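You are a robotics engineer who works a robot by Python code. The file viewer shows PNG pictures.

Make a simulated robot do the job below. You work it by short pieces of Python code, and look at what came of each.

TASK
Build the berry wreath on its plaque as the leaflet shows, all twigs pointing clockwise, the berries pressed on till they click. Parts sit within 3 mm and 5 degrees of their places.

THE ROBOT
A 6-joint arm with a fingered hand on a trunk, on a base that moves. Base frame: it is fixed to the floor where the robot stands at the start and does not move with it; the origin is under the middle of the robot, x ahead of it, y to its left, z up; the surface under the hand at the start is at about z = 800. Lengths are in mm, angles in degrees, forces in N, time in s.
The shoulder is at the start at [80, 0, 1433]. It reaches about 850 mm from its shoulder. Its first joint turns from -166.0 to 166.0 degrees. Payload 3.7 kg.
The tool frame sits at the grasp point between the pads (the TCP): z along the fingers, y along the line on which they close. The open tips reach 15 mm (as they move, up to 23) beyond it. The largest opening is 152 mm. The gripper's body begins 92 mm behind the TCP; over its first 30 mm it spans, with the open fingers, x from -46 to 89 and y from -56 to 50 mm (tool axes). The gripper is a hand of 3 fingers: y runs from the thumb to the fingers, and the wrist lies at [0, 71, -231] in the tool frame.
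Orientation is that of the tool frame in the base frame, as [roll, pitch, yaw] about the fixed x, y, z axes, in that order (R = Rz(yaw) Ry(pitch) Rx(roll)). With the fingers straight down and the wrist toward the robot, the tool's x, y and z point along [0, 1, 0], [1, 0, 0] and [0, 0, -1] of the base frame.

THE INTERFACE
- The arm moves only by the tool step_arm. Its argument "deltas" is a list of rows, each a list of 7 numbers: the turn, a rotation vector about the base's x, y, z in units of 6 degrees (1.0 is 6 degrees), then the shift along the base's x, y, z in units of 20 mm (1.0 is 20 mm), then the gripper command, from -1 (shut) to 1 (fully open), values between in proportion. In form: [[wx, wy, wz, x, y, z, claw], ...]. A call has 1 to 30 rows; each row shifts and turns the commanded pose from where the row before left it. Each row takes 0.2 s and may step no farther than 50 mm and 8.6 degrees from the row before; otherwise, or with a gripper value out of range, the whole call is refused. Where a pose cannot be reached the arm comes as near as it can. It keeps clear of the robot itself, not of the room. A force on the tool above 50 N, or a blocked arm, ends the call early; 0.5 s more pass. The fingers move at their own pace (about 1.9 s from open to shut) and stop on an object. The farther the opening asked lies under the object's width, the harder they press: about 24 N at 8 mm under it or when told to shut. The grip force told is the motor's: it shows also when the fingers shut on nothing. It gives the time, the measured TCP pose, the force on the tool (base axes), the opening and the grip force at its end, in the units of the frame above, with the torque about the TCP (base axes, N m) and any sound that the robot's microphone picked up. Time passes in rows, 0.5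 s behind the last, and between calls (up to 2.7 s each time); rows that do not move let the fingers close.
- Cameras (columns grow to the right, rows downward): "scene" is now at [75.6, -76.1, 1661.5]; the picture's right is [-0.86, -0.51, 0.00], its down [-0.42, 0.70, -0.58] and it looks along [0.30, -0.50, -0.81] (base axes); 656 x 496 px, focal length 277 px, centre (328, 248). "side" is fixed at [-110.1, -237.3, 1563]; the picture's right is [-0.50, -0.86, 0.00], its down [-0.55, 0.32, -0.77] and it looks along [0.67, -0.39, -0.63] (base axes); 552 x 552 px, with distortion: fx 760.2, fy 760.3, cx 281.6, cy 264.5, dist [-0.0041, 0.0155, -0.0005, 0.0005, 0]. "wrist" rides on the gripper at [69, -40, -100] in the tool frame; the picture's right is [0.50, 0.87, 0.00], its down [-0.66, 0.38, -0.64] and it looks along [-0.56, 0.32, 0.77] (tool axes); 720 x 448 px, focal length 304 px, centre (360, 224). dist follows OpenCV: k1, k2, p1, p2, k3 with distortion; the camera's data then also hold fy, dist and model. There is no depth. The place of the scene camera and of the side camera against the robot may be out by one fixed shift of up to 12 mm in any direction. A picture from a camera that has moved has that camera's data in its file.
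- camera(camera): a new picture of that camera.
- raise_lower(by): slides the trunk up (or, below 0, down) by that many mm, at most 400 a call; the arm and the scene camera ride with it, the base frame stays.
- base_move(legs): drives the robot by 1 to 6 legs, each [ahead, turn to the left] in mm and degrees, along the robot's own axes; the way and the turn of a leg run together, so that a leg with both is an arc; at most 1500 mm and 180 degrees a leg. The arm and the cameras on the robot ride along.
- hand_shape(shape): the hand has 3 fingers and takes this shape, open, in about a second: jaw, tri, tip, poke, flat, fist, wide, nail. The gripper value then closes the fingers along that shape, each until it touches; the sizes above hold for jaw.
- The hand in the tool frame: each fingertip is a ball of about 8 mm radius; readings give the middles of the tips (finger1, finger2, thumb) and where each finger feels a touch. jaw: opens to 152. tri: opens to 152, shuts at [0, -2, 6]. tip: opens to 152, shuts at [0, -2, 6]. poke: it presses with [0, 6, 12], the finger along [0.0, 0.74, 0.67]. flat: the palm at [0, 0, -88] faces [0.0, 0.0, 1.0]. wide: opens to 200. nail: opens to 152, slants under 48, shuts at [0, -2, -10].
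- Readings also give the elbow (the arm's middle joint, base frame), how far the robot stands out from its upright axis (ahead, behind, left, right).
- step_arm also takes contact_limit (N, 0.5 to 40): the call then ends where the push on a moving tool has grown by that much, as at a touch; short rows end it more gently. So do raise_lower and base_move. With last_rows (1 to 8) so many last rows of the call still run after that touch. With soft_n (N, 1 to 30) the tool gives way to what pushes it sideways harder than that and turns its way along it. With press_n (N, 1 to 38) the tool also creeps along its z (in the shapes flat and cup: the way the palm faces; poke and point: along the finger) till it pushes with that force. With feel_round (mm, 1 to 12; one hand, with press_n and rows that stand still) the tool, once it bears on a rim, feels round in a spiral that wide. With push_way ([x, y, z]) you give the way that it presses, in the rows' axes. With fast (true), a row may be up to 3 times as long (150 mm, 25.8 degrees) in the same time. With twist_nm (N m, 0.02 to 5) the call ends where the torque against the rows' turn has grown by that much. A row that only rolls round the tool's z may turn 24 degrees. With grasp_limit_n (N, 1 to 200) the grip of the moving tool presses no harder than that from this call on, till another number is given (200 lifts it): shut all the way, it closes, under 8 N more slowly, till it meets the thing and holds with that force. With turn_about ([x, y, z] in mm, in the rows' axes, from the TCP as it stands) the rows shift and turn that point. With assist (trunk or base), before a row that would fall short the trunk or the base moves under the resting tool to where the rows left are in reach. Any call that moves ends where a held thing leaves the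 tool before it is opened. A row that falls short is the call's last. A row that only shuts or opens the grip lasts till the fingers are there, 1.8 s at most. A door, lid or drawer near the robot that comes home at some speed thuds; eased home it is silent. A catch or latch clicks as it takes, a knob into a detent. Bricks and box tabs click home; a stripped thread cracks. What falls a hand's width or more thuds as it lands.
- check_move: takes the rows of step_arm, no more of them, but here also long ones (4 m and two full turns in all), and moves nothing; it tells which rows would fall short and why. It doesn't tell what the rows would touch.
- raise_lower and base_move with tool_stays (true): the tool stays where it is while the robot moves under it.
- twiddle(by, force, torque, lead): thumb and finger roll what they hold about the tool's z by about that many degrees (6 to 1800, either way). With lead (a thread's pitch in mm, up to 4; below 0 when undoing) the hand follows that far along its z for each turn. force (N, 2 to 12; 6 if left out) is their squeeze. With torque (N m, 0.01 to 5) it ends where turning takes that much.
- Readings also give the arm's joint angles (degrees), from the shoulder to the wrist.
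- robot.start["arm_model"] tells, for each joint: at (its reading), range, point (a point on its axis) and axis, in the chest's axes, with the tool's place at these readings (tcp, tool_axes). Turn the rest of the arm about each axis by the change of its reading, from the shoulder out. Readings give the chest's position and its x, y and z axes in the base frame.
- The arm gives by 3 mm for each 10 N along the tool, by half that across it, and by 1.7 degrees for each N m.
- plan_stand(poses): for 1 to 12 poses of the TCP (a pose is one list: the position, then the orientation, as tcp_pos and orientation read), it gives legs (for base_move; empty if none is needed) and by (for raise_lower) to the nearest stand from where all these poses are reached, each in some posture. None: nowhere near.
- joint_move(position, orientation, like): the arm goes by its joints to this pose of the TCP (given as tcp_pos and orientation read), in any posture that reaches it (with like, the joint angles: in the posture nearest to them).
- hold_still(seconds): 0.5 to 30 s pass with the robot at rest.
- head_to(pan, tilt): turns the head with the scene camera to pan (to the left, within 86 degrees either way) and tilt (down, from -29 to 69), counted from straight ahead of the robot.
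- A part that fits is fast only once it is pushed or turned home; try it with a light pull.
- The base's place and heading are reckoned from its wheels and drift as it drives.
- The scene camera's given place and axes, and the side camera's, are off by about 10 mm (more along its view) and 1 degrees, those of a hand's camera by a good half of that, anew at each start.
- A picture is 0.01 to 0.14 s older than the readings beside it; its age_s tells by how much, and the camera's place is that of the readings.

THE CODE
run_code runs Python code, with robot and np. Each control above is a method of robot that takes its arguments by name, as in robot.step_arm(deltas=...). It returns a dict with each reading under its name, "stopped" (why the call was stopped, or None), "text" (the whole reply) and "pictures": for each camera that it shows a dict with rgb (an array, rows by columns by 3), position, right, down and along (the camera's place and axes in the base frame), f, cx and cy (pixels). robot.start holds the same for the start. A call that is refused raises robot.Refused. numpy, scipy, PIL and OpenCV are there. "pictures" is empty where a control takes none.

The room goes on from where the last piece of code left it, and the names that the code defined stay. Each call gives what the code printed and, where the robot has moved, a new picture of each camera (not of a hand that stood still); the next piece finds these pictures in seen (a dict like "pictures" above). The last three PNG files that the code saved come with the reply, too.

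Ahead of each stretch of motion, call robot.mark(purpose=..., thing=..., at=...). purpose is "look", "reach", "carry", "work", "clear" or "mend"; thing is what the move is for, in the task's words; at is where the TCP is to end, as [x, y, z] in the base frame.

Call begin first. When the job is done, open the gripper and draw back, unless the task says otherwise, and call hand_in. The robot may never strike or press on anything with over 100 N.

Request:
begin()

```text
The code runs in /workdir/runs/start0.
time_s: 0.0
tcp_pos: [486.9, -349.3, 1083.6]
orientation: [-179.9, 0.0, 90.0]
wrist_force: [0.3, -0.1, -0.3]
moment: [-0.01, -0.01, 0.01]
grip_width: 151.8
grasp_force: 0.1
shape: jaw
fingertips: [[72.6, 41.8, 6.3], [-72.5, 41.5, 6.3], [0.2, -84.4, 5.9]]
joint angles: [36.1, 77.6, 0.0, 2.3, -24.2, -112.2, -38.8]
elbow: [355.2, -201.5, 1393.3]
trunk travel left (down, up): [-794.0, 46.0]
robot x, y, heading: [2.3, 0.2, 0.1]
stands out: [621.0, 268.0, 304.0, 435.0]
chest position: [-0.4, 0.0, 1432.5]
chest axes: [[1.0, 0.0, 0.0], [0.0, 1.0, 0.0001], [0.0, -0.0001, 1.0]]
head pan, tilt: [-59.0, 54.4]
at 0 s; pictures: scene, wrist, side
```

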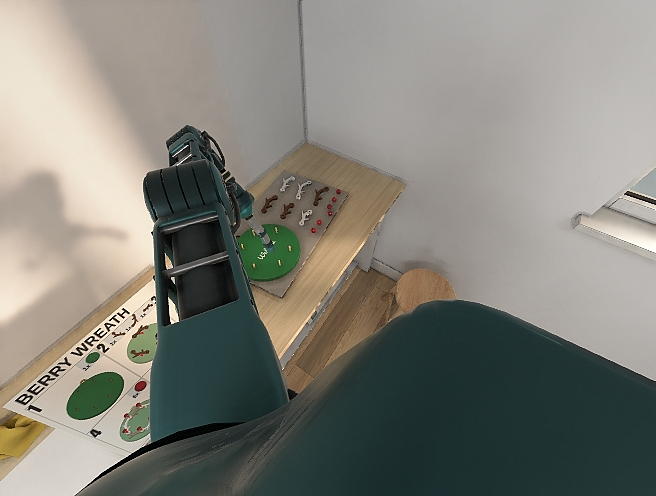

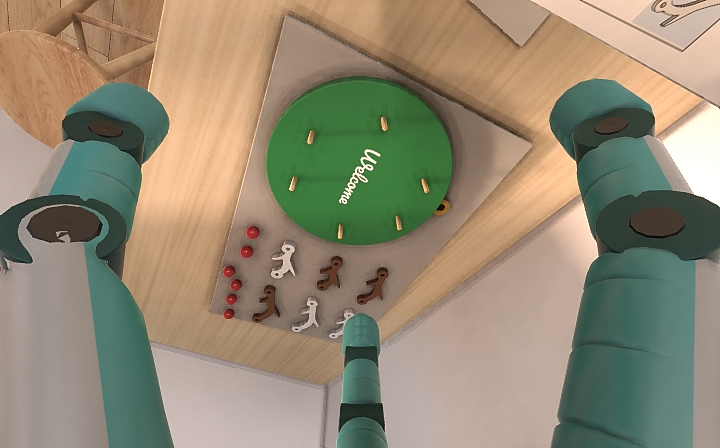

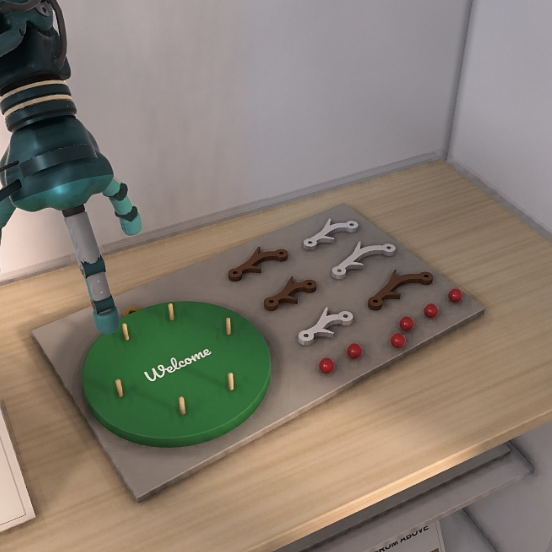

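```python
import numpy as np, cv2, os
from PIL import Image
print(os.getcwd())
s=robot.start
print({k:v for k,v in s.items() if k not in('pictures','text')})
for k,p in s['pictures'].items():
    print(k,{a:b for a,b in p.items() if a!='rgb'}, p['rgb'].shape)
def save(img,name,scale=1,box=None):
    if box is not None:
        x0,y0,x1,y1=box; img=img[y0:y1,x0:x1]
    if scale!=1: img=cv2.resize(img,None,fx=scale,fy=scale,interpolation=cv2.INTER_CUBIC)
    Image.fromarray(img).save(name)
P=s['pictures']
save(P['scene']['rgb'],'a.png',5,(0,270,200,470))
save(P['side']['rgb'],'b.png',4,(210,190,490,390))
save(P['wrist']['rgb'],'c.png',4,(200,60,470,350))
```

```text
/workdir/runs/start0
{'stopped': None, 'time_s': 0.0, 'tcp_pos': [486.9, -349.3, 1083.6], 'orientation': [-179.9, 0.0, 90.0], 'wrist_force': [0.3, -0.1, -0.3], 'moment': [-0.01, -0.01, 0.01], 'grip_width': 151.8, 'grasp_force': 0.1, 'shape': 'jaw', 'fingertips': [[72.6, 41.8, 6.3], [-72.5, 41.5, 6.3], [0.2, -84.4, 5.9]], 'joint angles': [36.1, 77.6, 0.0, 2.3, -24.2, -112.2, -38.8], 'elbow': [355.2, -201.5, 1393.3], 'trunk travel left (down, up)': [-794.0, 46.0], 'robot x, y, heading': [2.3, 0.2, 0.1], 'stands out': [621.0, 268.0, 304.0, 435.0], 'chest position': [-0.4, 0.0, 1432.5], 'chest axes': [[1.0, 0.0, 0.0], [0.0, 1.0, 0.0001], [0.0, -0.0001, 1.0]], 'head pan, tilt': [-59.0, 54.4], 'arm_model': {'at': [36.14, 77.64, 0.0, 2.29, -24.16, -112.2, -38.83], 'range': [[-164.0, 164.0], [-66.0, 124.0], [0.0, 0.0], [2.0, 147.0], [-164.0, 164.0], [-115.0, 55.0], [-172.0, 172.0]], 'point': [[79.9, 0.2, 98.3], [79.9, 0.2, 0.1], [160.7, -58.8, -21.8], [355.3, -200.8, -38.7], [416.9, -245.9, -87.8], [558.4, -349.2, -118.9], [513.4, -349.2, -172.5]], 'axis': [[0.0, -0.0001, -1.0], [-0.5897, -0.8076, 0.0001], [0.0, 0.0,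 0.0], [-0.5897, -0.8076, 0.0001], [0.7952, -0.5807, -0.1747], [-0.4803, -0.779, 0.4031], [-0.6431, 0.0002, -0.7658]], 'slides': [False, False, False, False, False, False, False], 'tcp': [487.6, -349.1, -349.5], 'tool_axes': [[0.0001, 1.0, 0.0002], [1.0, -0.0001, -0.0004], [-0.0004, 0.0002, -1.0]]}}
scene {'position': array([  75.6,  -76.1, 1661.5]), 'right': array([-0.8573, -0.5148,  0.    ]), 'down': array([-0.4185,  0.6969, -0.5823]), 'along': array([ 0.2998, -0.4992, -0.8129]), 'f': 276.7, 'cx': 328.0, 'cy': 248.0, 'age_s': 0.079} (496, 656, 3)
wrist {'position': array([ 449.4, -281.5, 1181.5]), 'right': array([ 8.665e-01,  4.991e-01, -1.000e-04]), 'down': array([ 0.3817, -0.6626,  0.6444]), 'along': array([ 0.3216, -0.5584, -0.7647]), 'f': 303.7, 'cx': 360.0, 'cy': 224.0, 'age_s': 0.101} (448, 720, 3)
side {'position': array([-110.1, -237.3, 1563. ]), 'right': array([-0.5024, -0.8647,  0.    ]), 'down': array([-0.5472,  0.3179, -0.7743]), 'along': array([ 0.6695, -0.389 , -0.6329]), 'f': 760.2, 'cx': 281.6, 'cy': 264.5, 'fy': 760.3, 'dist': array([-0.0041,  0.0155, -0.0005,  0.0005,  0.    ]), 'model': 'radial', 'age_s': 0.082} (552, 552, 3)
at 0 s; pictures: a.png, b.png, c.png
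```

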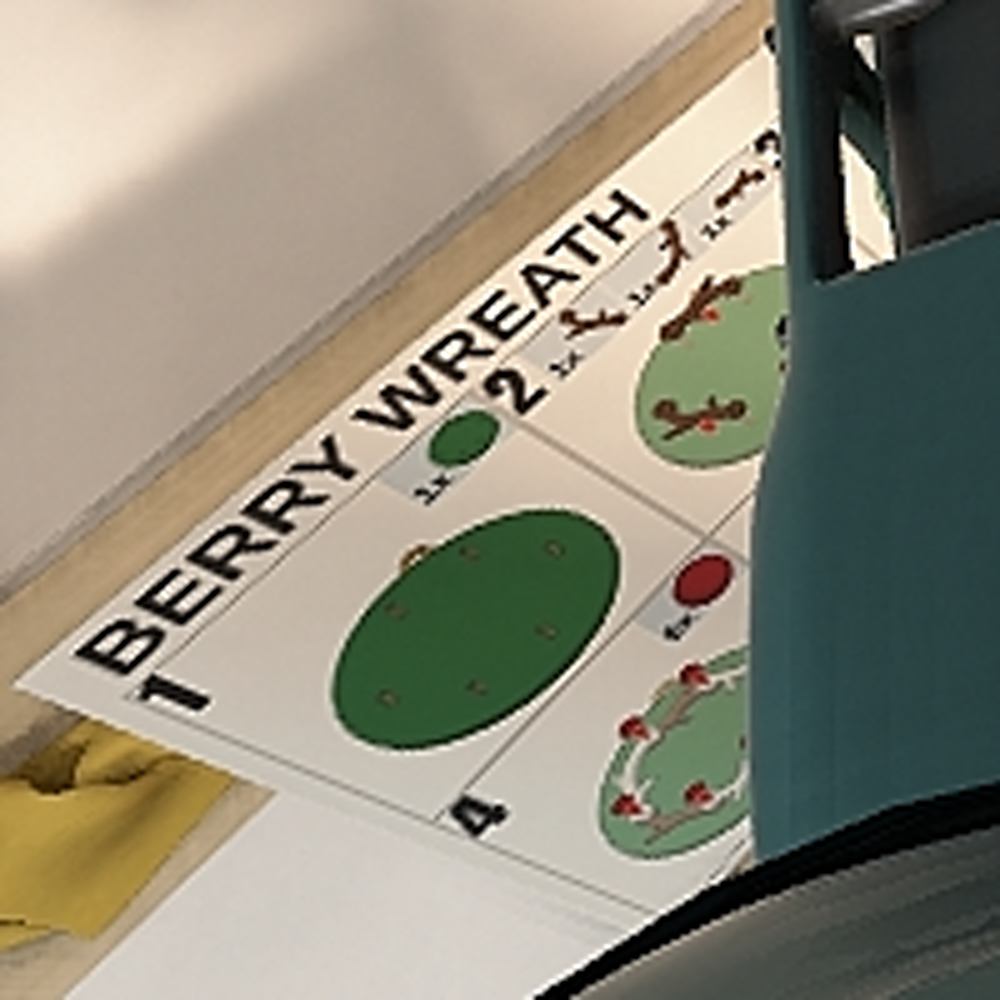

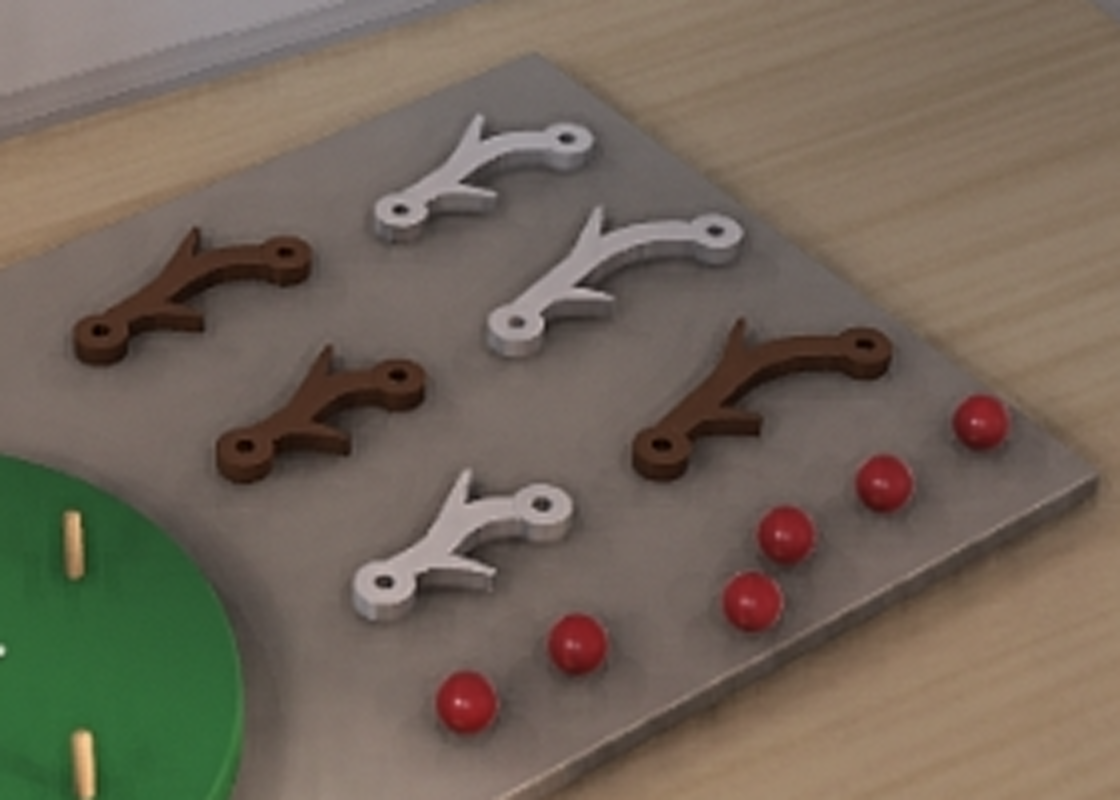

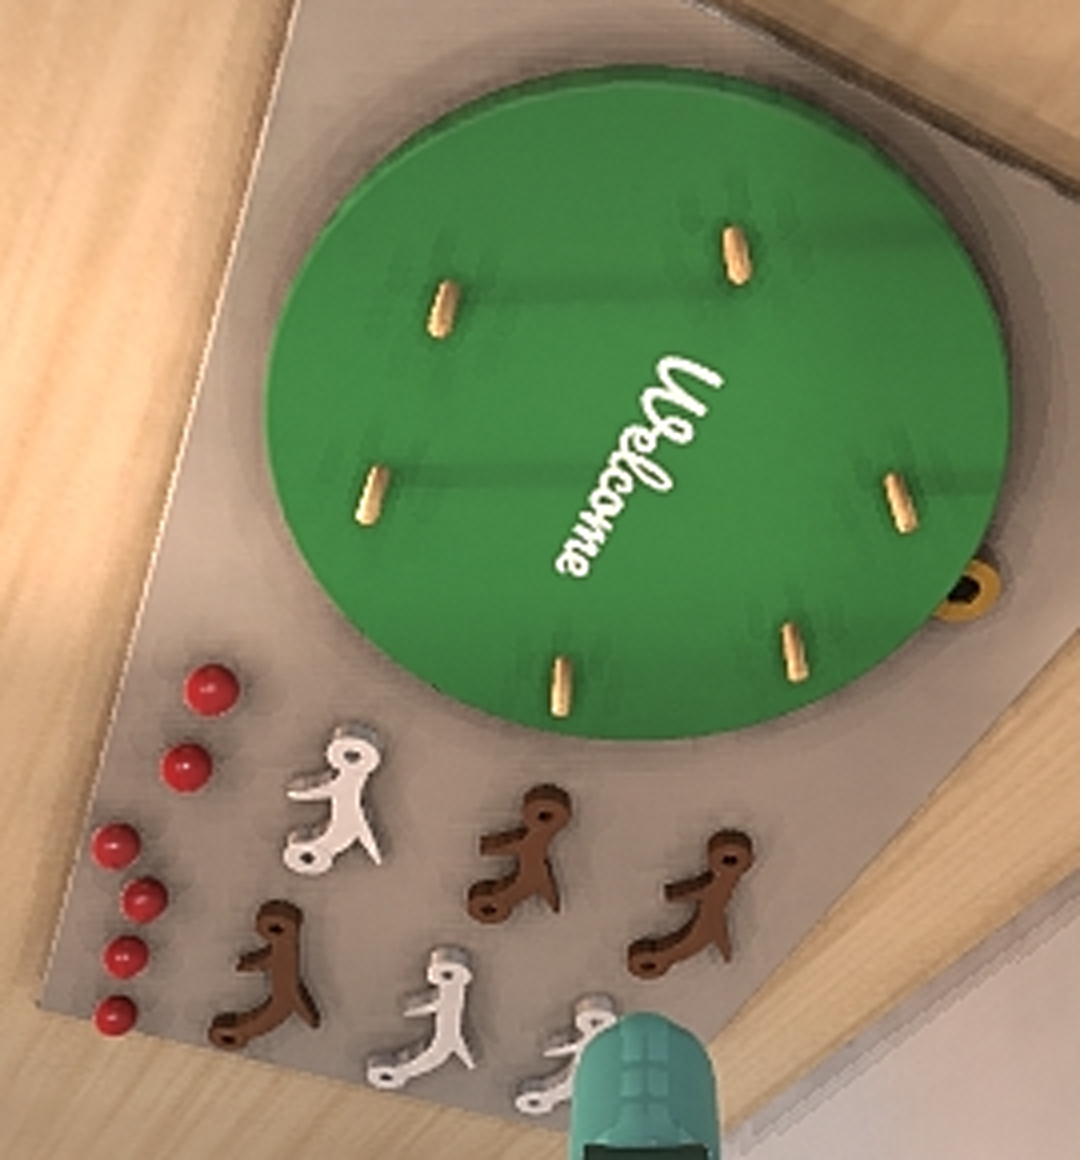

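```python
from scipy.spatial.transform import Rotation as Rot
from scipy.optimize import least_squares
def camR(p):
    R=np.array([p['right'],p['down'],p['along']],float)
    U,_,Vt=np.linalg.svd(R); return U@Vt
def K_of(p): return np.array([[p['f'],0,p['cx']],[0,p.get('fy',p['f']),p['cy']],[0,0,1.]])
def ray(p,uv):
    d=p.get('dist',None)
    if d is not None:
        n=cv2.undistortPoints(np.array([[uv]],float),K_of(p),np.array(d))[0,0]
    else: n=[(uv[0]-p['cx'])/p['f'],(uv[1]-p['cy'])/p['f']]
    v=camR(p).T@np.array([n[0],n[1],1.]); return v/np.linalg.norm(v)
def proj(p,X):
    X=np.atleast_2d(np.array(X,float)); c=(X-np.array(p['position']))@camR(p).T
    x=c[:,0]/c[:,2]; y=c[:,1]/c[:,2]
    d=p.get('dist',None)
    if d is not None:
        r2=x*x+y*y; k=1+d[0]*r2+d[1]*r2*r2+d[4]*r2**3
        x,y=x*k+2*d[2]*x*y+d[3]*(r2+2*x*x), y*k+d[2]*(r2+2*y*y)+2*d[3]*x*y
    return np.stack([p['f']*x+p['cx'],p.get('fy',p['f'])*y+p['cy']],1)
def onz(p,uv,z):
    v=ray(p,uv); o=np.array(p['position']); return o+v*(z-o[2])/v[2]
def tri(obs):
    A=np.zeros((3,3));b=np.zeros(3)
    for p,uv in obs:
        v=ray(p,uv);M=np.eye(3)-np.outer(v,v);A+=M;b+=M@np.array(p['position'])
    X=np.linalg.solve(A,b)
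    return X,[np.round(proj(p,X)[0]-uv,1) for p,uv in obs]
np.set_printoptions(precision=2,suppress=True,linewidth=160)
S0,W0,C0=P['side'],P['wrist'],P['scene']
def sb(u,v): return ((u+.5)/4-.5+210,(v+.5)/4-.5+190)
def wb(u,v): return ((u+.5)/4-.5+200,(v+.5)/4-.5+60)
pairs={'b1':((466,703),(212,689)),'b2':((577,645),(186,767)),'b3':((752,602),(115,846)),'b4':((786,535),(144,899)),'b5':((884,483),(126,957)),'b6':((980,422),(115,1015)),
'wS_a':((384,582),(352,755)),'wS_b':((542,504),(307,858)),'bS_a':((245,446),(545,816)),'bS_b':((398,375),(488,909)),
'bM_a':((100,330),(730,859)),'bM_b':((285,252),(648,965)),'bL_a':((661,444),(275,929)),'bL_b':((865,344),(227,1038)),
'wL_a':((516,322),(448,974)),'wL_b':((715,231),(385,1077)),'wM_a':((400,209),(596,1021)),'wM_b':((567,137),(533,1102))}
T={}
for k,(a,b) in pairs.items():
    X,r=tri([(S0,sb(*a)),(W0,wb(*b))]);T[k]=X;print(k,X,r)
for k in ['wS','bS','bM','bL','wL','wM']: print(k,np.linalg.norm(T[k+'_a']-T[k+'_b']))
save(S0['rgb'],'a.png',5,(70,280,290,460))
save(W0['rgb'],'b.png',4,(450,0,720,140))
save(S0['rgb'],'c.png',4,(330,450,552,552))
print(onz(C0,(5,407),800),onz(C0,(150,280),800))
```

```text
b1 [ 460.65 -637.66  825.1 ] [array([ 0.4, -1.2]), array([-0. , -1.1])]
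b2 [ 464.14 -684.29  825.7 ] [array([ 0.4, -1.4]), array([-0.1, -1.2])]
b3 [ 451.18 -747.73  825.85] [array([ 0.4, -1.6]), array([-0.1, -1.3])]
b4 [ 472.05 -778.11  825.68] [array([ 0.3, -1.6]), array([-0.1, -1.2])]
b5 [ 476.1  -824.85  826.13] [array([ 0.3, -1.9]), array([-0.2, -1.4])]
b6 [ 483.91 -875.42  826.67] [array([ 0.2, -1.8]), array([-0.2, -1.3])]
wS_a [ 520.96 -642.71  827.  ] [array([ 0.3, -1.1]), array([-0.1, -1. ])]
wS_b [ 526.64 -711.78  827.34] [array([ 0.3, -1.4]), array([-0.1, -1.2])]
bS_a [ 605.51 -635.56  827.42] [array([ 0.2, -1.1]), array([-0.1, -1. ])]
bS_b [ 610.85 -703.76  828.09] [array([ 0.2, -1.2]), array([-0.2, -1. ])]
bM_a [ 688.91 -619.63  828.03] [array([ 0.1, -0.8]), array([-0.1, -0.7])]
bM_b [ 696.04 -704.48  827.79] [array([ 0.1, -1.2]), array([-0.3, -1. ])]
bL_a [ 530.77 -766.09  828.25] [array([ 0.2, -1.5]), array([-0.2, -1.2])]
bL_b [ 539.09 -865.89  827.68] [array([ 0.1, -1.7]), array([-0.2, -1.2])]
wL_a [ 615.43 -759.17  827.61] [array([ 0.1, -1.4]), array([-0.2, -1.1])]
wL_b [ 622.69 -857.44  828.92] [array([ 0. , -1.8]), array([-0.3, -1.3])]
wM_a [ 696.16 -757.22  828.63] [array([ 0. , -1.2]), array([-0.3, -1. ])]
wM_b [ 702.74 -841.47  829.09] [array([-0.1, -1.3]), array([-0.3, -1. ])]
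wS 69.29604346097028
bS 68.41522739519186
bM 85.14150188383762
bL 100.15591632893876
wL 98.5432736780115
wM 84.50741120485714
[871.41 300.92 800.  ] [ 861.36 -161.69  800.  ]
at 0 s; pictures: a.png, b.png, c.png
```

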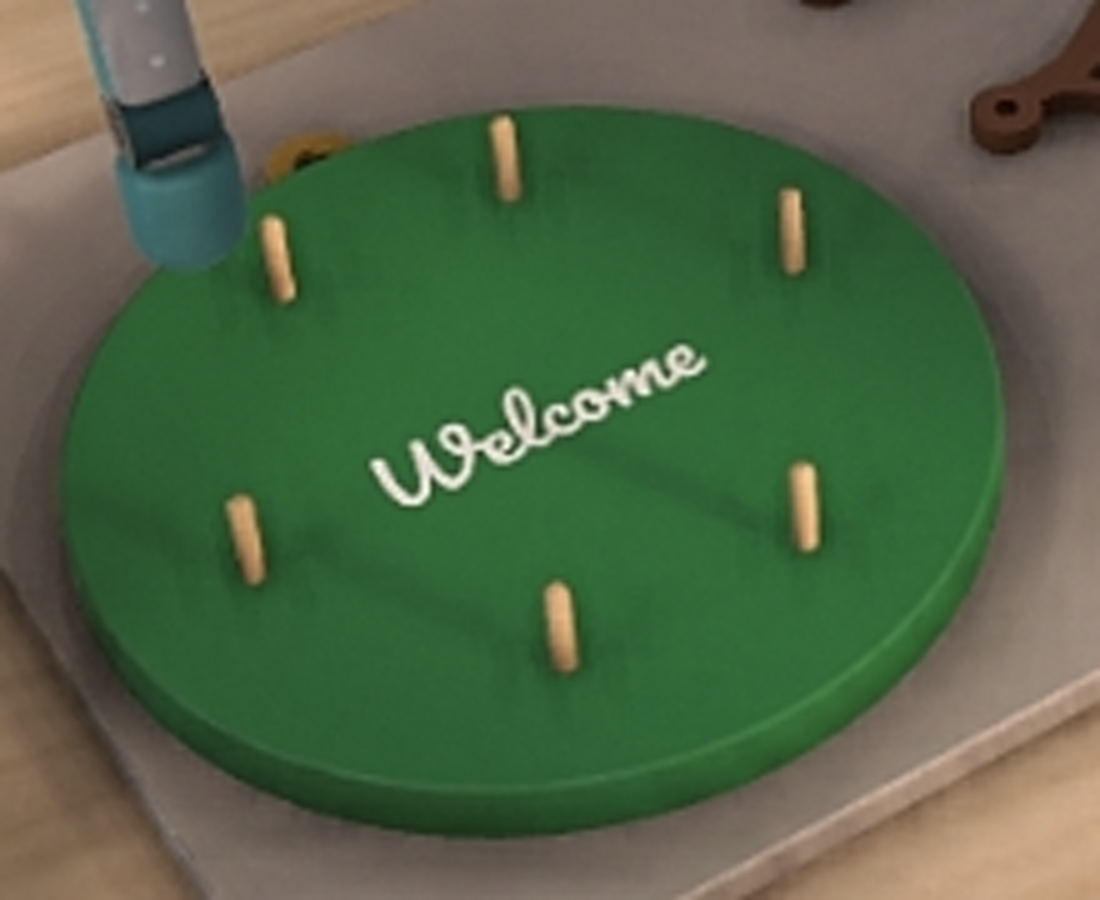

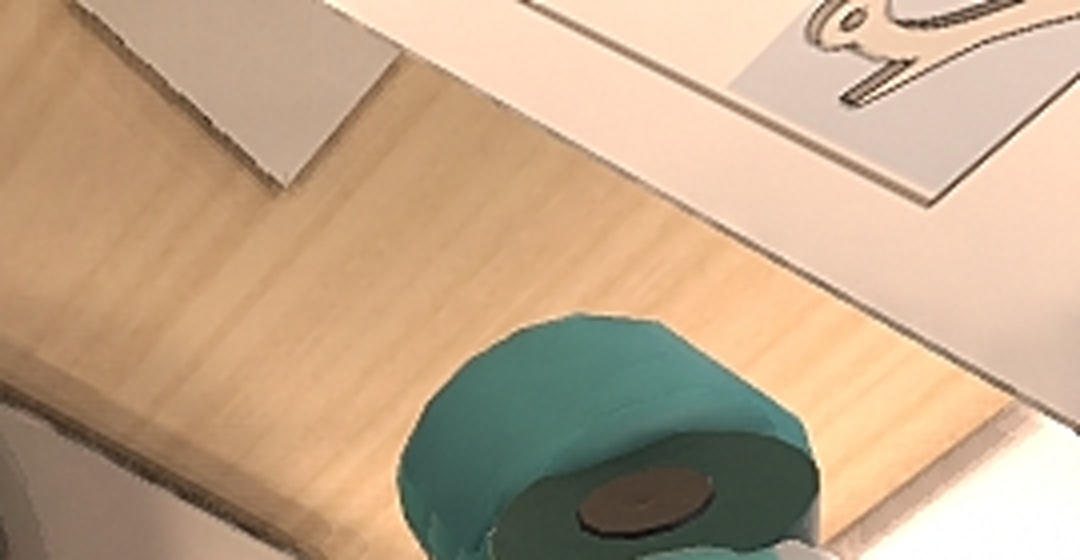

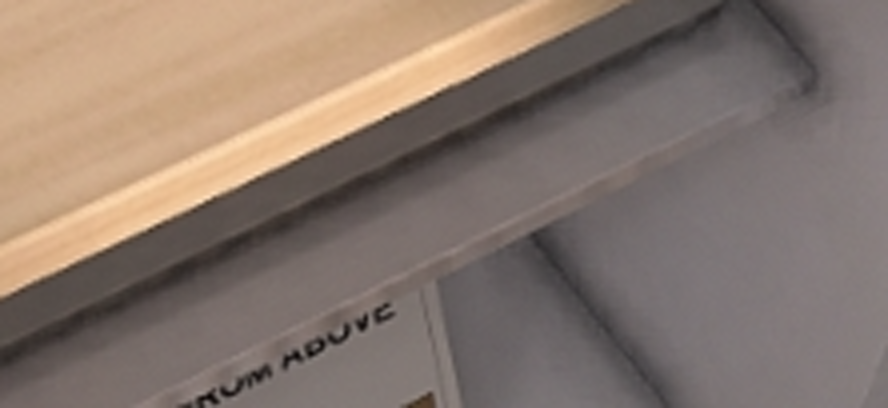

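```python
def topview(p,z,x0,x1,y0,y1,s,grid=None):
    # picture: up=+x, right=-y
    xs=np.arange(x1,x0,-1/s); ys=np.arange(y1,y0,-1/s)
    Y,X=np.meshgrid(ys,xs); pts=np.stack([X.ravel(),Y.ravel(),np.full(X.size,z)],1)
    uv=proj(p,pts).reshape(X.shape+(2,)).astype(np.float32)
    dep=((pts-p['position'])@camR(p)[2]).reshape(X.shape)
    im=cv2.remap(p['rgb'],uv[...,0],uv[...,1],cv2.INTER_CUBIC); im[dep<=0]=0
    if grid:
        for x in np.arange(np.ceil(x0/grid)*grid,x1,grid):
            r=int(round((x1-x)*s)); cv2.line(im,(0,r),(12,r),(255,255,0),1); cv2.putText(im,str(int(x)),(14,r+4),0,.4,(255,255,0),1)
        for y in np.arange(np.ceil(y0/grid)*grid,y1,grid):
            c=int(round((y1-y)*s)); cv2.line(im,(c,0),(c,12),(255,255,0),1); cv2.putText(im,str(int(y)),(c-15,24),0,.4,(255,255,0),1)
    return im
def sa(u,v): return ((u+.5)/5-.5+70,(v+.5)/5-.5+280)
pegs={'A':((272,224),(906,524),(285,294),(893,481)),'B':((502,124),(797,674),(509,193),(791,630)),'C':((791,196),(560,709),(794,266),(562,664)),
'D':((803,470),(368,516),(807,543),(378,473)),'E':((557,591),(440,328),(566,664),(448,289)),'F':((239,503),(739,274),(252,576),(734,236))}
for k,(a,b,c,d) in pegs.items():
    X,r=tri([(S0,sa(*a)),(W0,wb(*b))]);X2,r2=tri([(S0,sa(*c)),(W0,wb(*d))]);T['p'+k]=X;T['q'+k]=X2;print(k,X,X2,r,r2)
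ks='ABCDEF'
for i in range(6): print(ks[i],ks[(i+1)%6],np.linalg.norm((T['p'+ks[i]]-T['p'+ks[(i+1)%6]])[:2]))
save(topview(S0,827,400,780,-920,-320,2.2,50),'a.png')
save(topview(C0,805,-400,1100,-1400,500,0.6,100),'b.png')
save(topview(C0,0,-700,1100,-2000,300,0.5,100),'c.png')
for z in (400,450,500,600,650): print(z,onz(C0,(425,291),z),onz(C0,(397,291),z))
print(tri([(C0,(425,291)),(W0,(45,95))]))
```

```text
A [ 627.24 -424.18  863.32] [ 627.84 -424.59  836.69] [array([ 0.4, -0.5]), array([ 0.1, -0.7])] [array([ 0.5, -0.6]), array([ 0.2, -0.8])]
B [ 633.22 -492.84  863.08] [ 633.7  -492.89  837.5 ] [array([ 0.2, -0.5]), array([-0. , -0.5])] [array([ 0.4, -0.8]), array([ 0. , -0.9])]
C [ 570.05 -549.34  861.39] [ 569.25 -548.88  836.75] [array([ 0.3, -0.8]), array([-0. , -0.8])] [array([ 0.4, -1.1]), array([-0. , -1.1])]
D [ 480.35 -507.02  860.93] [ 479.19 -506.68  835.85] [array([ 0.4, -0.7]), array([ 0.1, -0.8])] [array([ 0.6, -1. ]), array([ 0.1, -1.1])]
E [ 474.48 -437.75  861.52] [ 473.52 -437.57  835.92] [array([ 0.5, -0.6]), array([ 0.1, -0.8])] [array([ 0.6, -0.7]), array([ 0.2, -0.9])]
F [ 538.03 -381.8   863.26] [ 538.18 -381.51  836.39] [array([ 0.8, -0.7]), array([ 0.4, -1.2])] [array([ 0.9, -0.7]), array([ 0.4, -1.2])]
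A B 68.92486417269183
B C 84.7473147920615
C D 99.17934136395057
D E 69.51937235233245
E F 84.66675335563463
F A 98.77058635000076
400 [ -16.24 -873.96  400.  ] [ 104.9  -801.22  400.  ]
450 [ -12.6  -842.33  450.  ] [ 103.74 -772.48  450.  ]
500 [  -8.96 -810.71  500.  ] [ 102.57 -743.74  500.  ]
600 [  -1.68 -747.46  600.  ] [ 100.25 -686.26  600.  ]
650 [   1.96 -715.84  650.  ] [  99.09 -657.52  650.  ]
(array([  -6.61, -777.33,  542.57]), [array([-0.3,  1.2]), array([-0.4,  2.7])])
at 0 s; pictures: a.png, b.png, c.png
```

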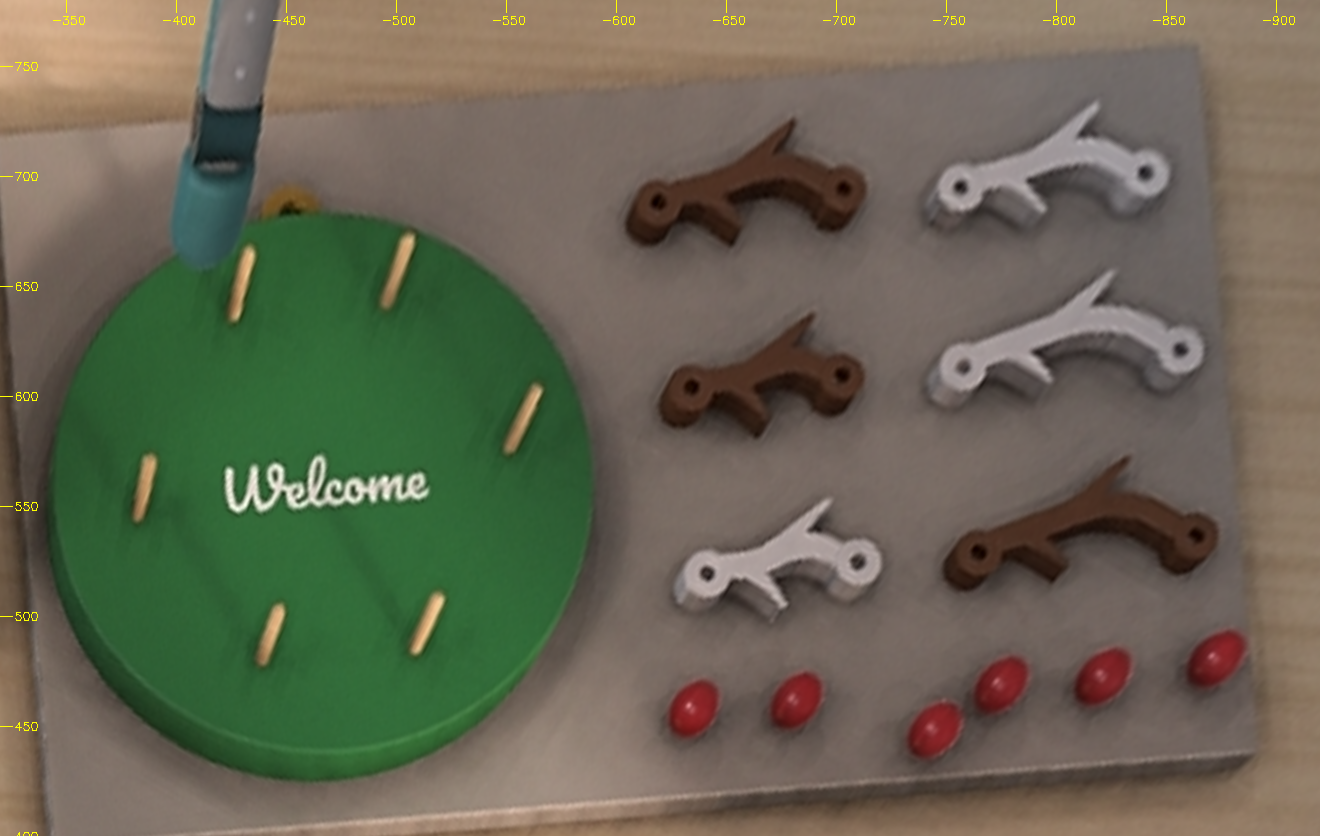

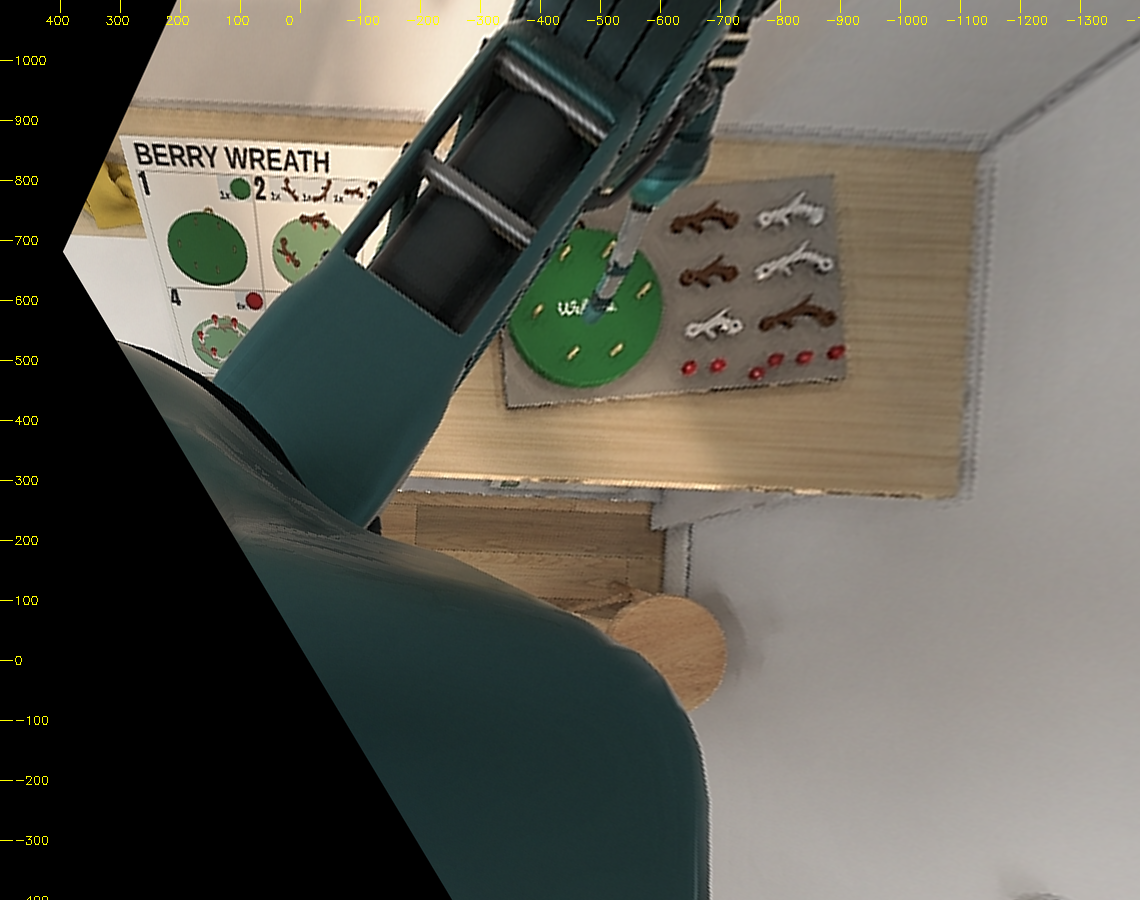

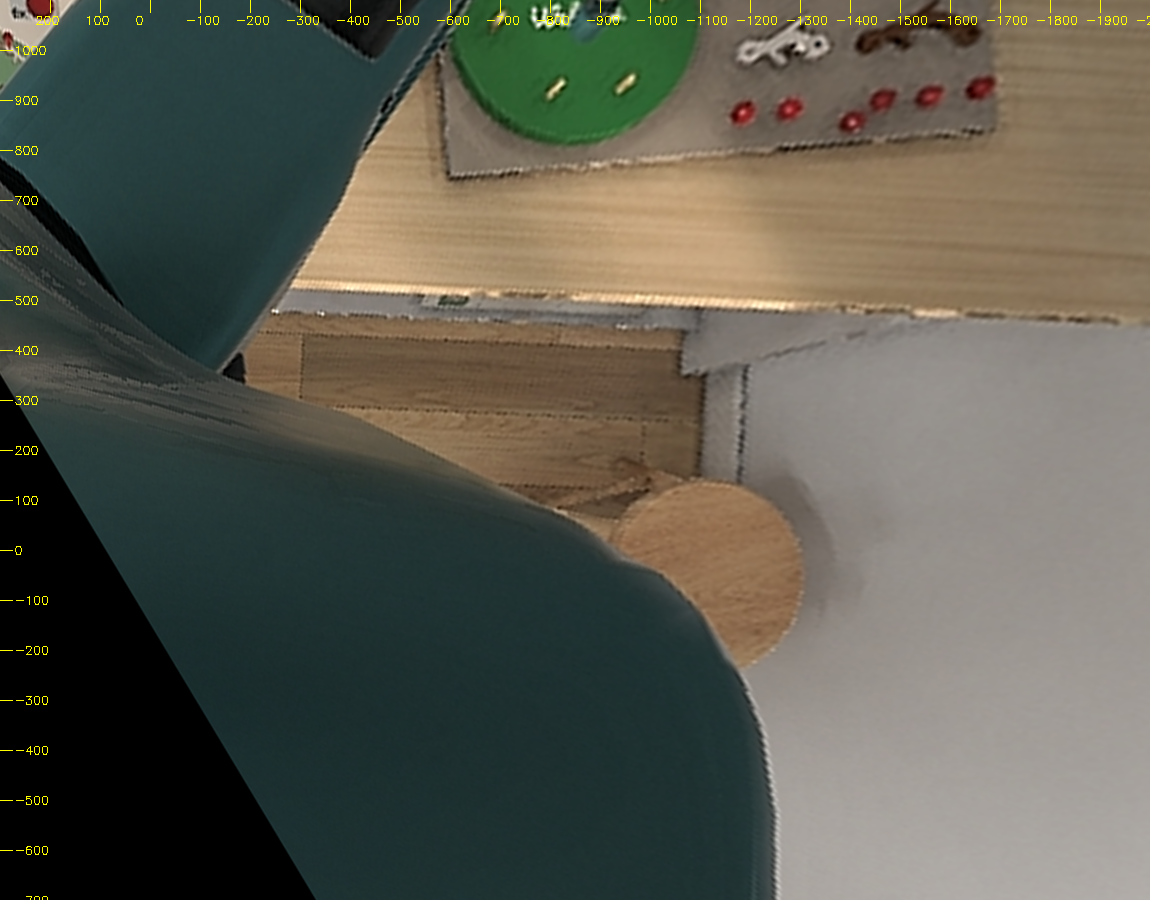

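```python
AM=s['arm_model']
q0=np.array(AM['at']);rng=np.array(AM['range']);PT=np.array(AM['point']);AX=np.array(AM['axis'])
JI=[0,1,3,4,5,6]
for i in JI: AX[i]/=np.linalg.norm(AX[i])
tcp0=np.array(AM['tcp']);R0=np.array(AM['tool_axes']).T
def rv(a,t):
    K=np.array([[0,-a[2],a[1]],[a[2],0,-a[0]],[-a[1],a[0],0]]);return np.eye(3)+np.sin(t)*K+(1-np.cos(t))*K@K
def fk(q,full=False):
    R=np.eye(3);t=np.zeros(3);ax=[];pt=[]
    for i in JI:
        ax.append(R@AX[i]);pt.append(R@PT[i]+t)
        Ri=rv(AX[i],np.radians(q[i]-q0[i]));ti=PT[i]-Ri@PT[i]
        t=R@ti+t;R=R@Ri
    if full: return R@tcp0+t,R@R0,np.array(ax),np.array(pt)
    return R@tcp0+t,R@R0
def ik(p,R,q,it=60):
    q=np.array(q,float)
    for _ in range(it):
        pp,RR,ax,pt=fk(q,True)
        e=np.r_[p-pp,Rot.from_matrix(R@RR.T).as_rotvec()*300]
        if np.linalg.norm(e)<0.05: break
        J=np.vstack([np.cross(ax,pp-pt).T,ax.T*300])
        dq=np.degrees(J.T@np.linalg.solve(J@J.T+25*np.eye(6),e))
        m=np.abs(dq).max()
        if m>15: dq*=15/m
        q[JI]+=dq;q=np.clip(q,rng[:,0],rng[:,1])
    return q,np.linalg.norm(e)
def Rdown(yaw): return Rot.from_euler('xyz',[180,0,yaw],degrees=True).as_matrix()
print(Rdown(90))
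pp,RR,ax,pt=fk(np.array([0,0,0,0,0,0,0.]),True);print(pp,RR,ax,pt,sep='\n')
poses=[[700,-800,825,180,0,-90],[484,-875,825,180,0,-90],[538,-381,850,180,0,-90],[630,-460,850,180,0,-90],[480,-470,850,180,0,90]]
print(robot.plan_stand(poses=poses))
for y in (-90,-135,180,-45,0,90): print(y,robot.plan_stand(poses=[[700,-800,825,180,0,y]])['text'])
```

```text
[[ 0.  1.  0.]
 [ 1. -0. -0.]
 [ 0.  0. -1.]]
[ 174.11    0.18 -825.04]
[[-0.    0.77  0.64]
 [ 1.    0.   -0.  ]
 [-0.    0.64 -0.77]]
[[ 0. -0. -1.]
 [ 0. -1.  0.]
 [ 0. -1.  0.]
 [ 0. -0. -1.]
 [ 0. -1.  0.]
 [ 0. -0. -1.]]
[[  79.9     0.2    98.3 ]
 [  79.89    0.2     0.1 ]
 [ 114.95    0.24 -341.25]
 [  79.96    0.13 -425.01]
 [  79.97    0.14 -602.94]
 [  80.      0.12 -672.92]]
{'stopped': None, 'text': 'legs: None\nby: None', 'legs': None, 'by': None, 'pictures': {}}
-90 legs: None
by: None
-135 legs: None
by: None
180 legs: None
by: None
-45 legs: None
by: None
0 legs: None
by: None
90 legs: None
by: None
at 0 s; pictures: scene, wrist, side
```

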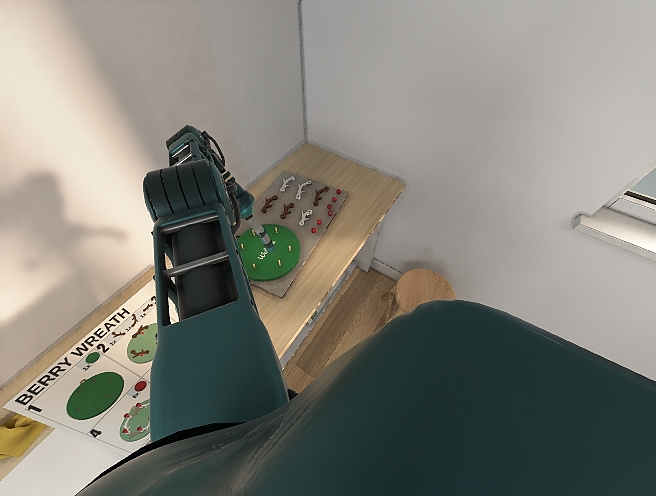

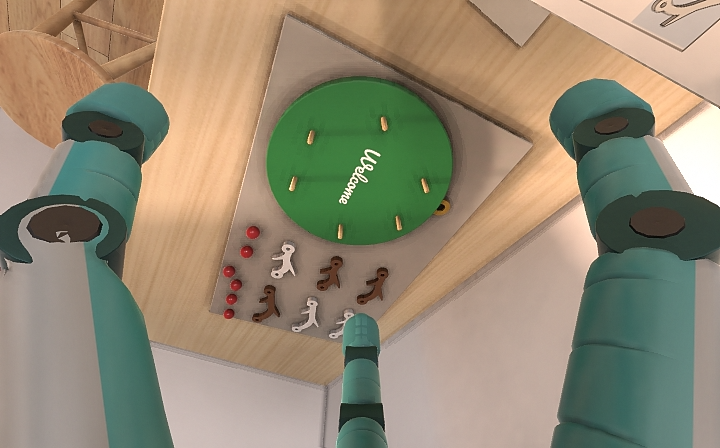

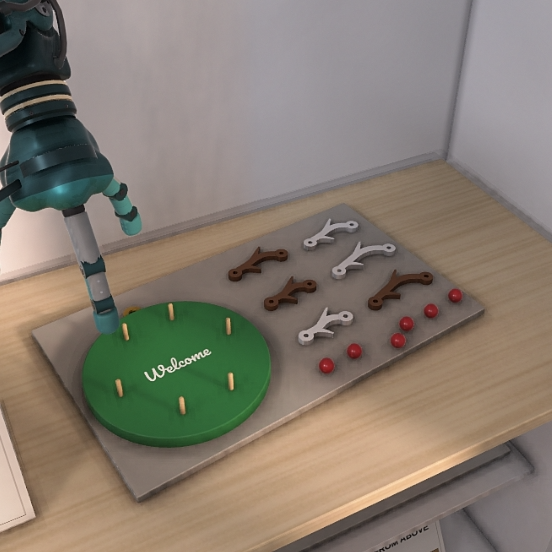

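```python
import time
for pos in ([540,-380,850],[550,-465,850],[570,-550,850],[460,-638,825],[524,-677,825],[608,-670,825],[692,-662,825],[535,-816,825],[484,-875,825],[619,-808,825]):
    for y in (-90,-135):
        t=time.time();r=robot.plan_stand(poses=[pos+[180,0,y]]);print(pos,y,r['legs'],r['by'],round(time.time()-t,1))
save(W0['rgb'],'a.png',5,(0,0,200,190))
save(C0['rgb'],'b.png',6,(270,170,470,370))
```

```text
[540, -380, 850] -90 [[0.0, -45.0], [106.1, 0.0], [0.0, 45.0]] -200.0 0.3
[540, -380, 850] -135 [[0.0, -45.0], [106.1, 0.0], [0.0, 45.0]] -100.0 0.3
[550, -465, 850] -90 [[0.0, -45.0], [212.1, 0.0], [0.0, 45.0]] -100.0 0.4
[550, -465, 850] -135 [[0.0, -56.3], [270.4, 0.0], [0.0, 56.3]] 0.0 0.4
[570, -550, 850] -90 [[0.0, -45.0], [212.1, 0.0], [0.0, 45.0]] -300.0 0.7
[570, -550, 850] -135 [[0.0, -76.0], [309.2, 0.0], [0.0, 76.0]] -100.0 0.6
[460, -638, 825] -90 [[0.0, -56.3], [270.4, 0.0], [0.0, 56.3]] -200.0 0.6
[460, -638, 825] -135 [[0.0, -71.6], [237.2, 0.0], [0.0, 71.6]] -200.0 0.5
[524, -677, 825] -90 [[0.0, -76.0], [309.2, 0.0], [0.0, 76.0]] -300.0 0.6
[524, -677, 825] -135 [[0.0, -56.3], [270.4, 0.0], [0.0, 56.3]] -300.0 0.6
[608, -670, 825] -90 [[0.0, -76.0], [309.2, 0.0], [0.0, 61.0]] -400.0 0.5
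[608, -670, 825] -135 [[0.0, -76.0], [309.2, 0.0], [0.0, 46.0]] -400.0 0.6
[692, -662, 825] -90 [[0.0, -56.3], [270.4, 0.0], [0.0, 41.3]] -400.0 0.5
[692, -662, 825] -135 [[0.0, -76.0], [309.2, 0.0], [0.0, 61.0]] -300.0 0.5
[535, -816, 825] -90 [[0.0, -76.0], [309.2, 0.0], [0.0, 46.0]] -400.0 0.5
[535, -816, 825] -135 [[0.0, -76.0], [309.2, 0.0], [0.0, 61.0]] -300.0 0.5
[484, -875, 825] -90 None None 0.6
[484, -875, 825] -135 [[0.0, -76.0], [309.2, 0.0], [0.0, 46.0]] -300.0 0.5
[619, -808, 825] -90 None None 0.5
[619, -808, 825] -135 None None 0.6
at 0 s; pictures: scene, wrist, side, a.png, b.png
```

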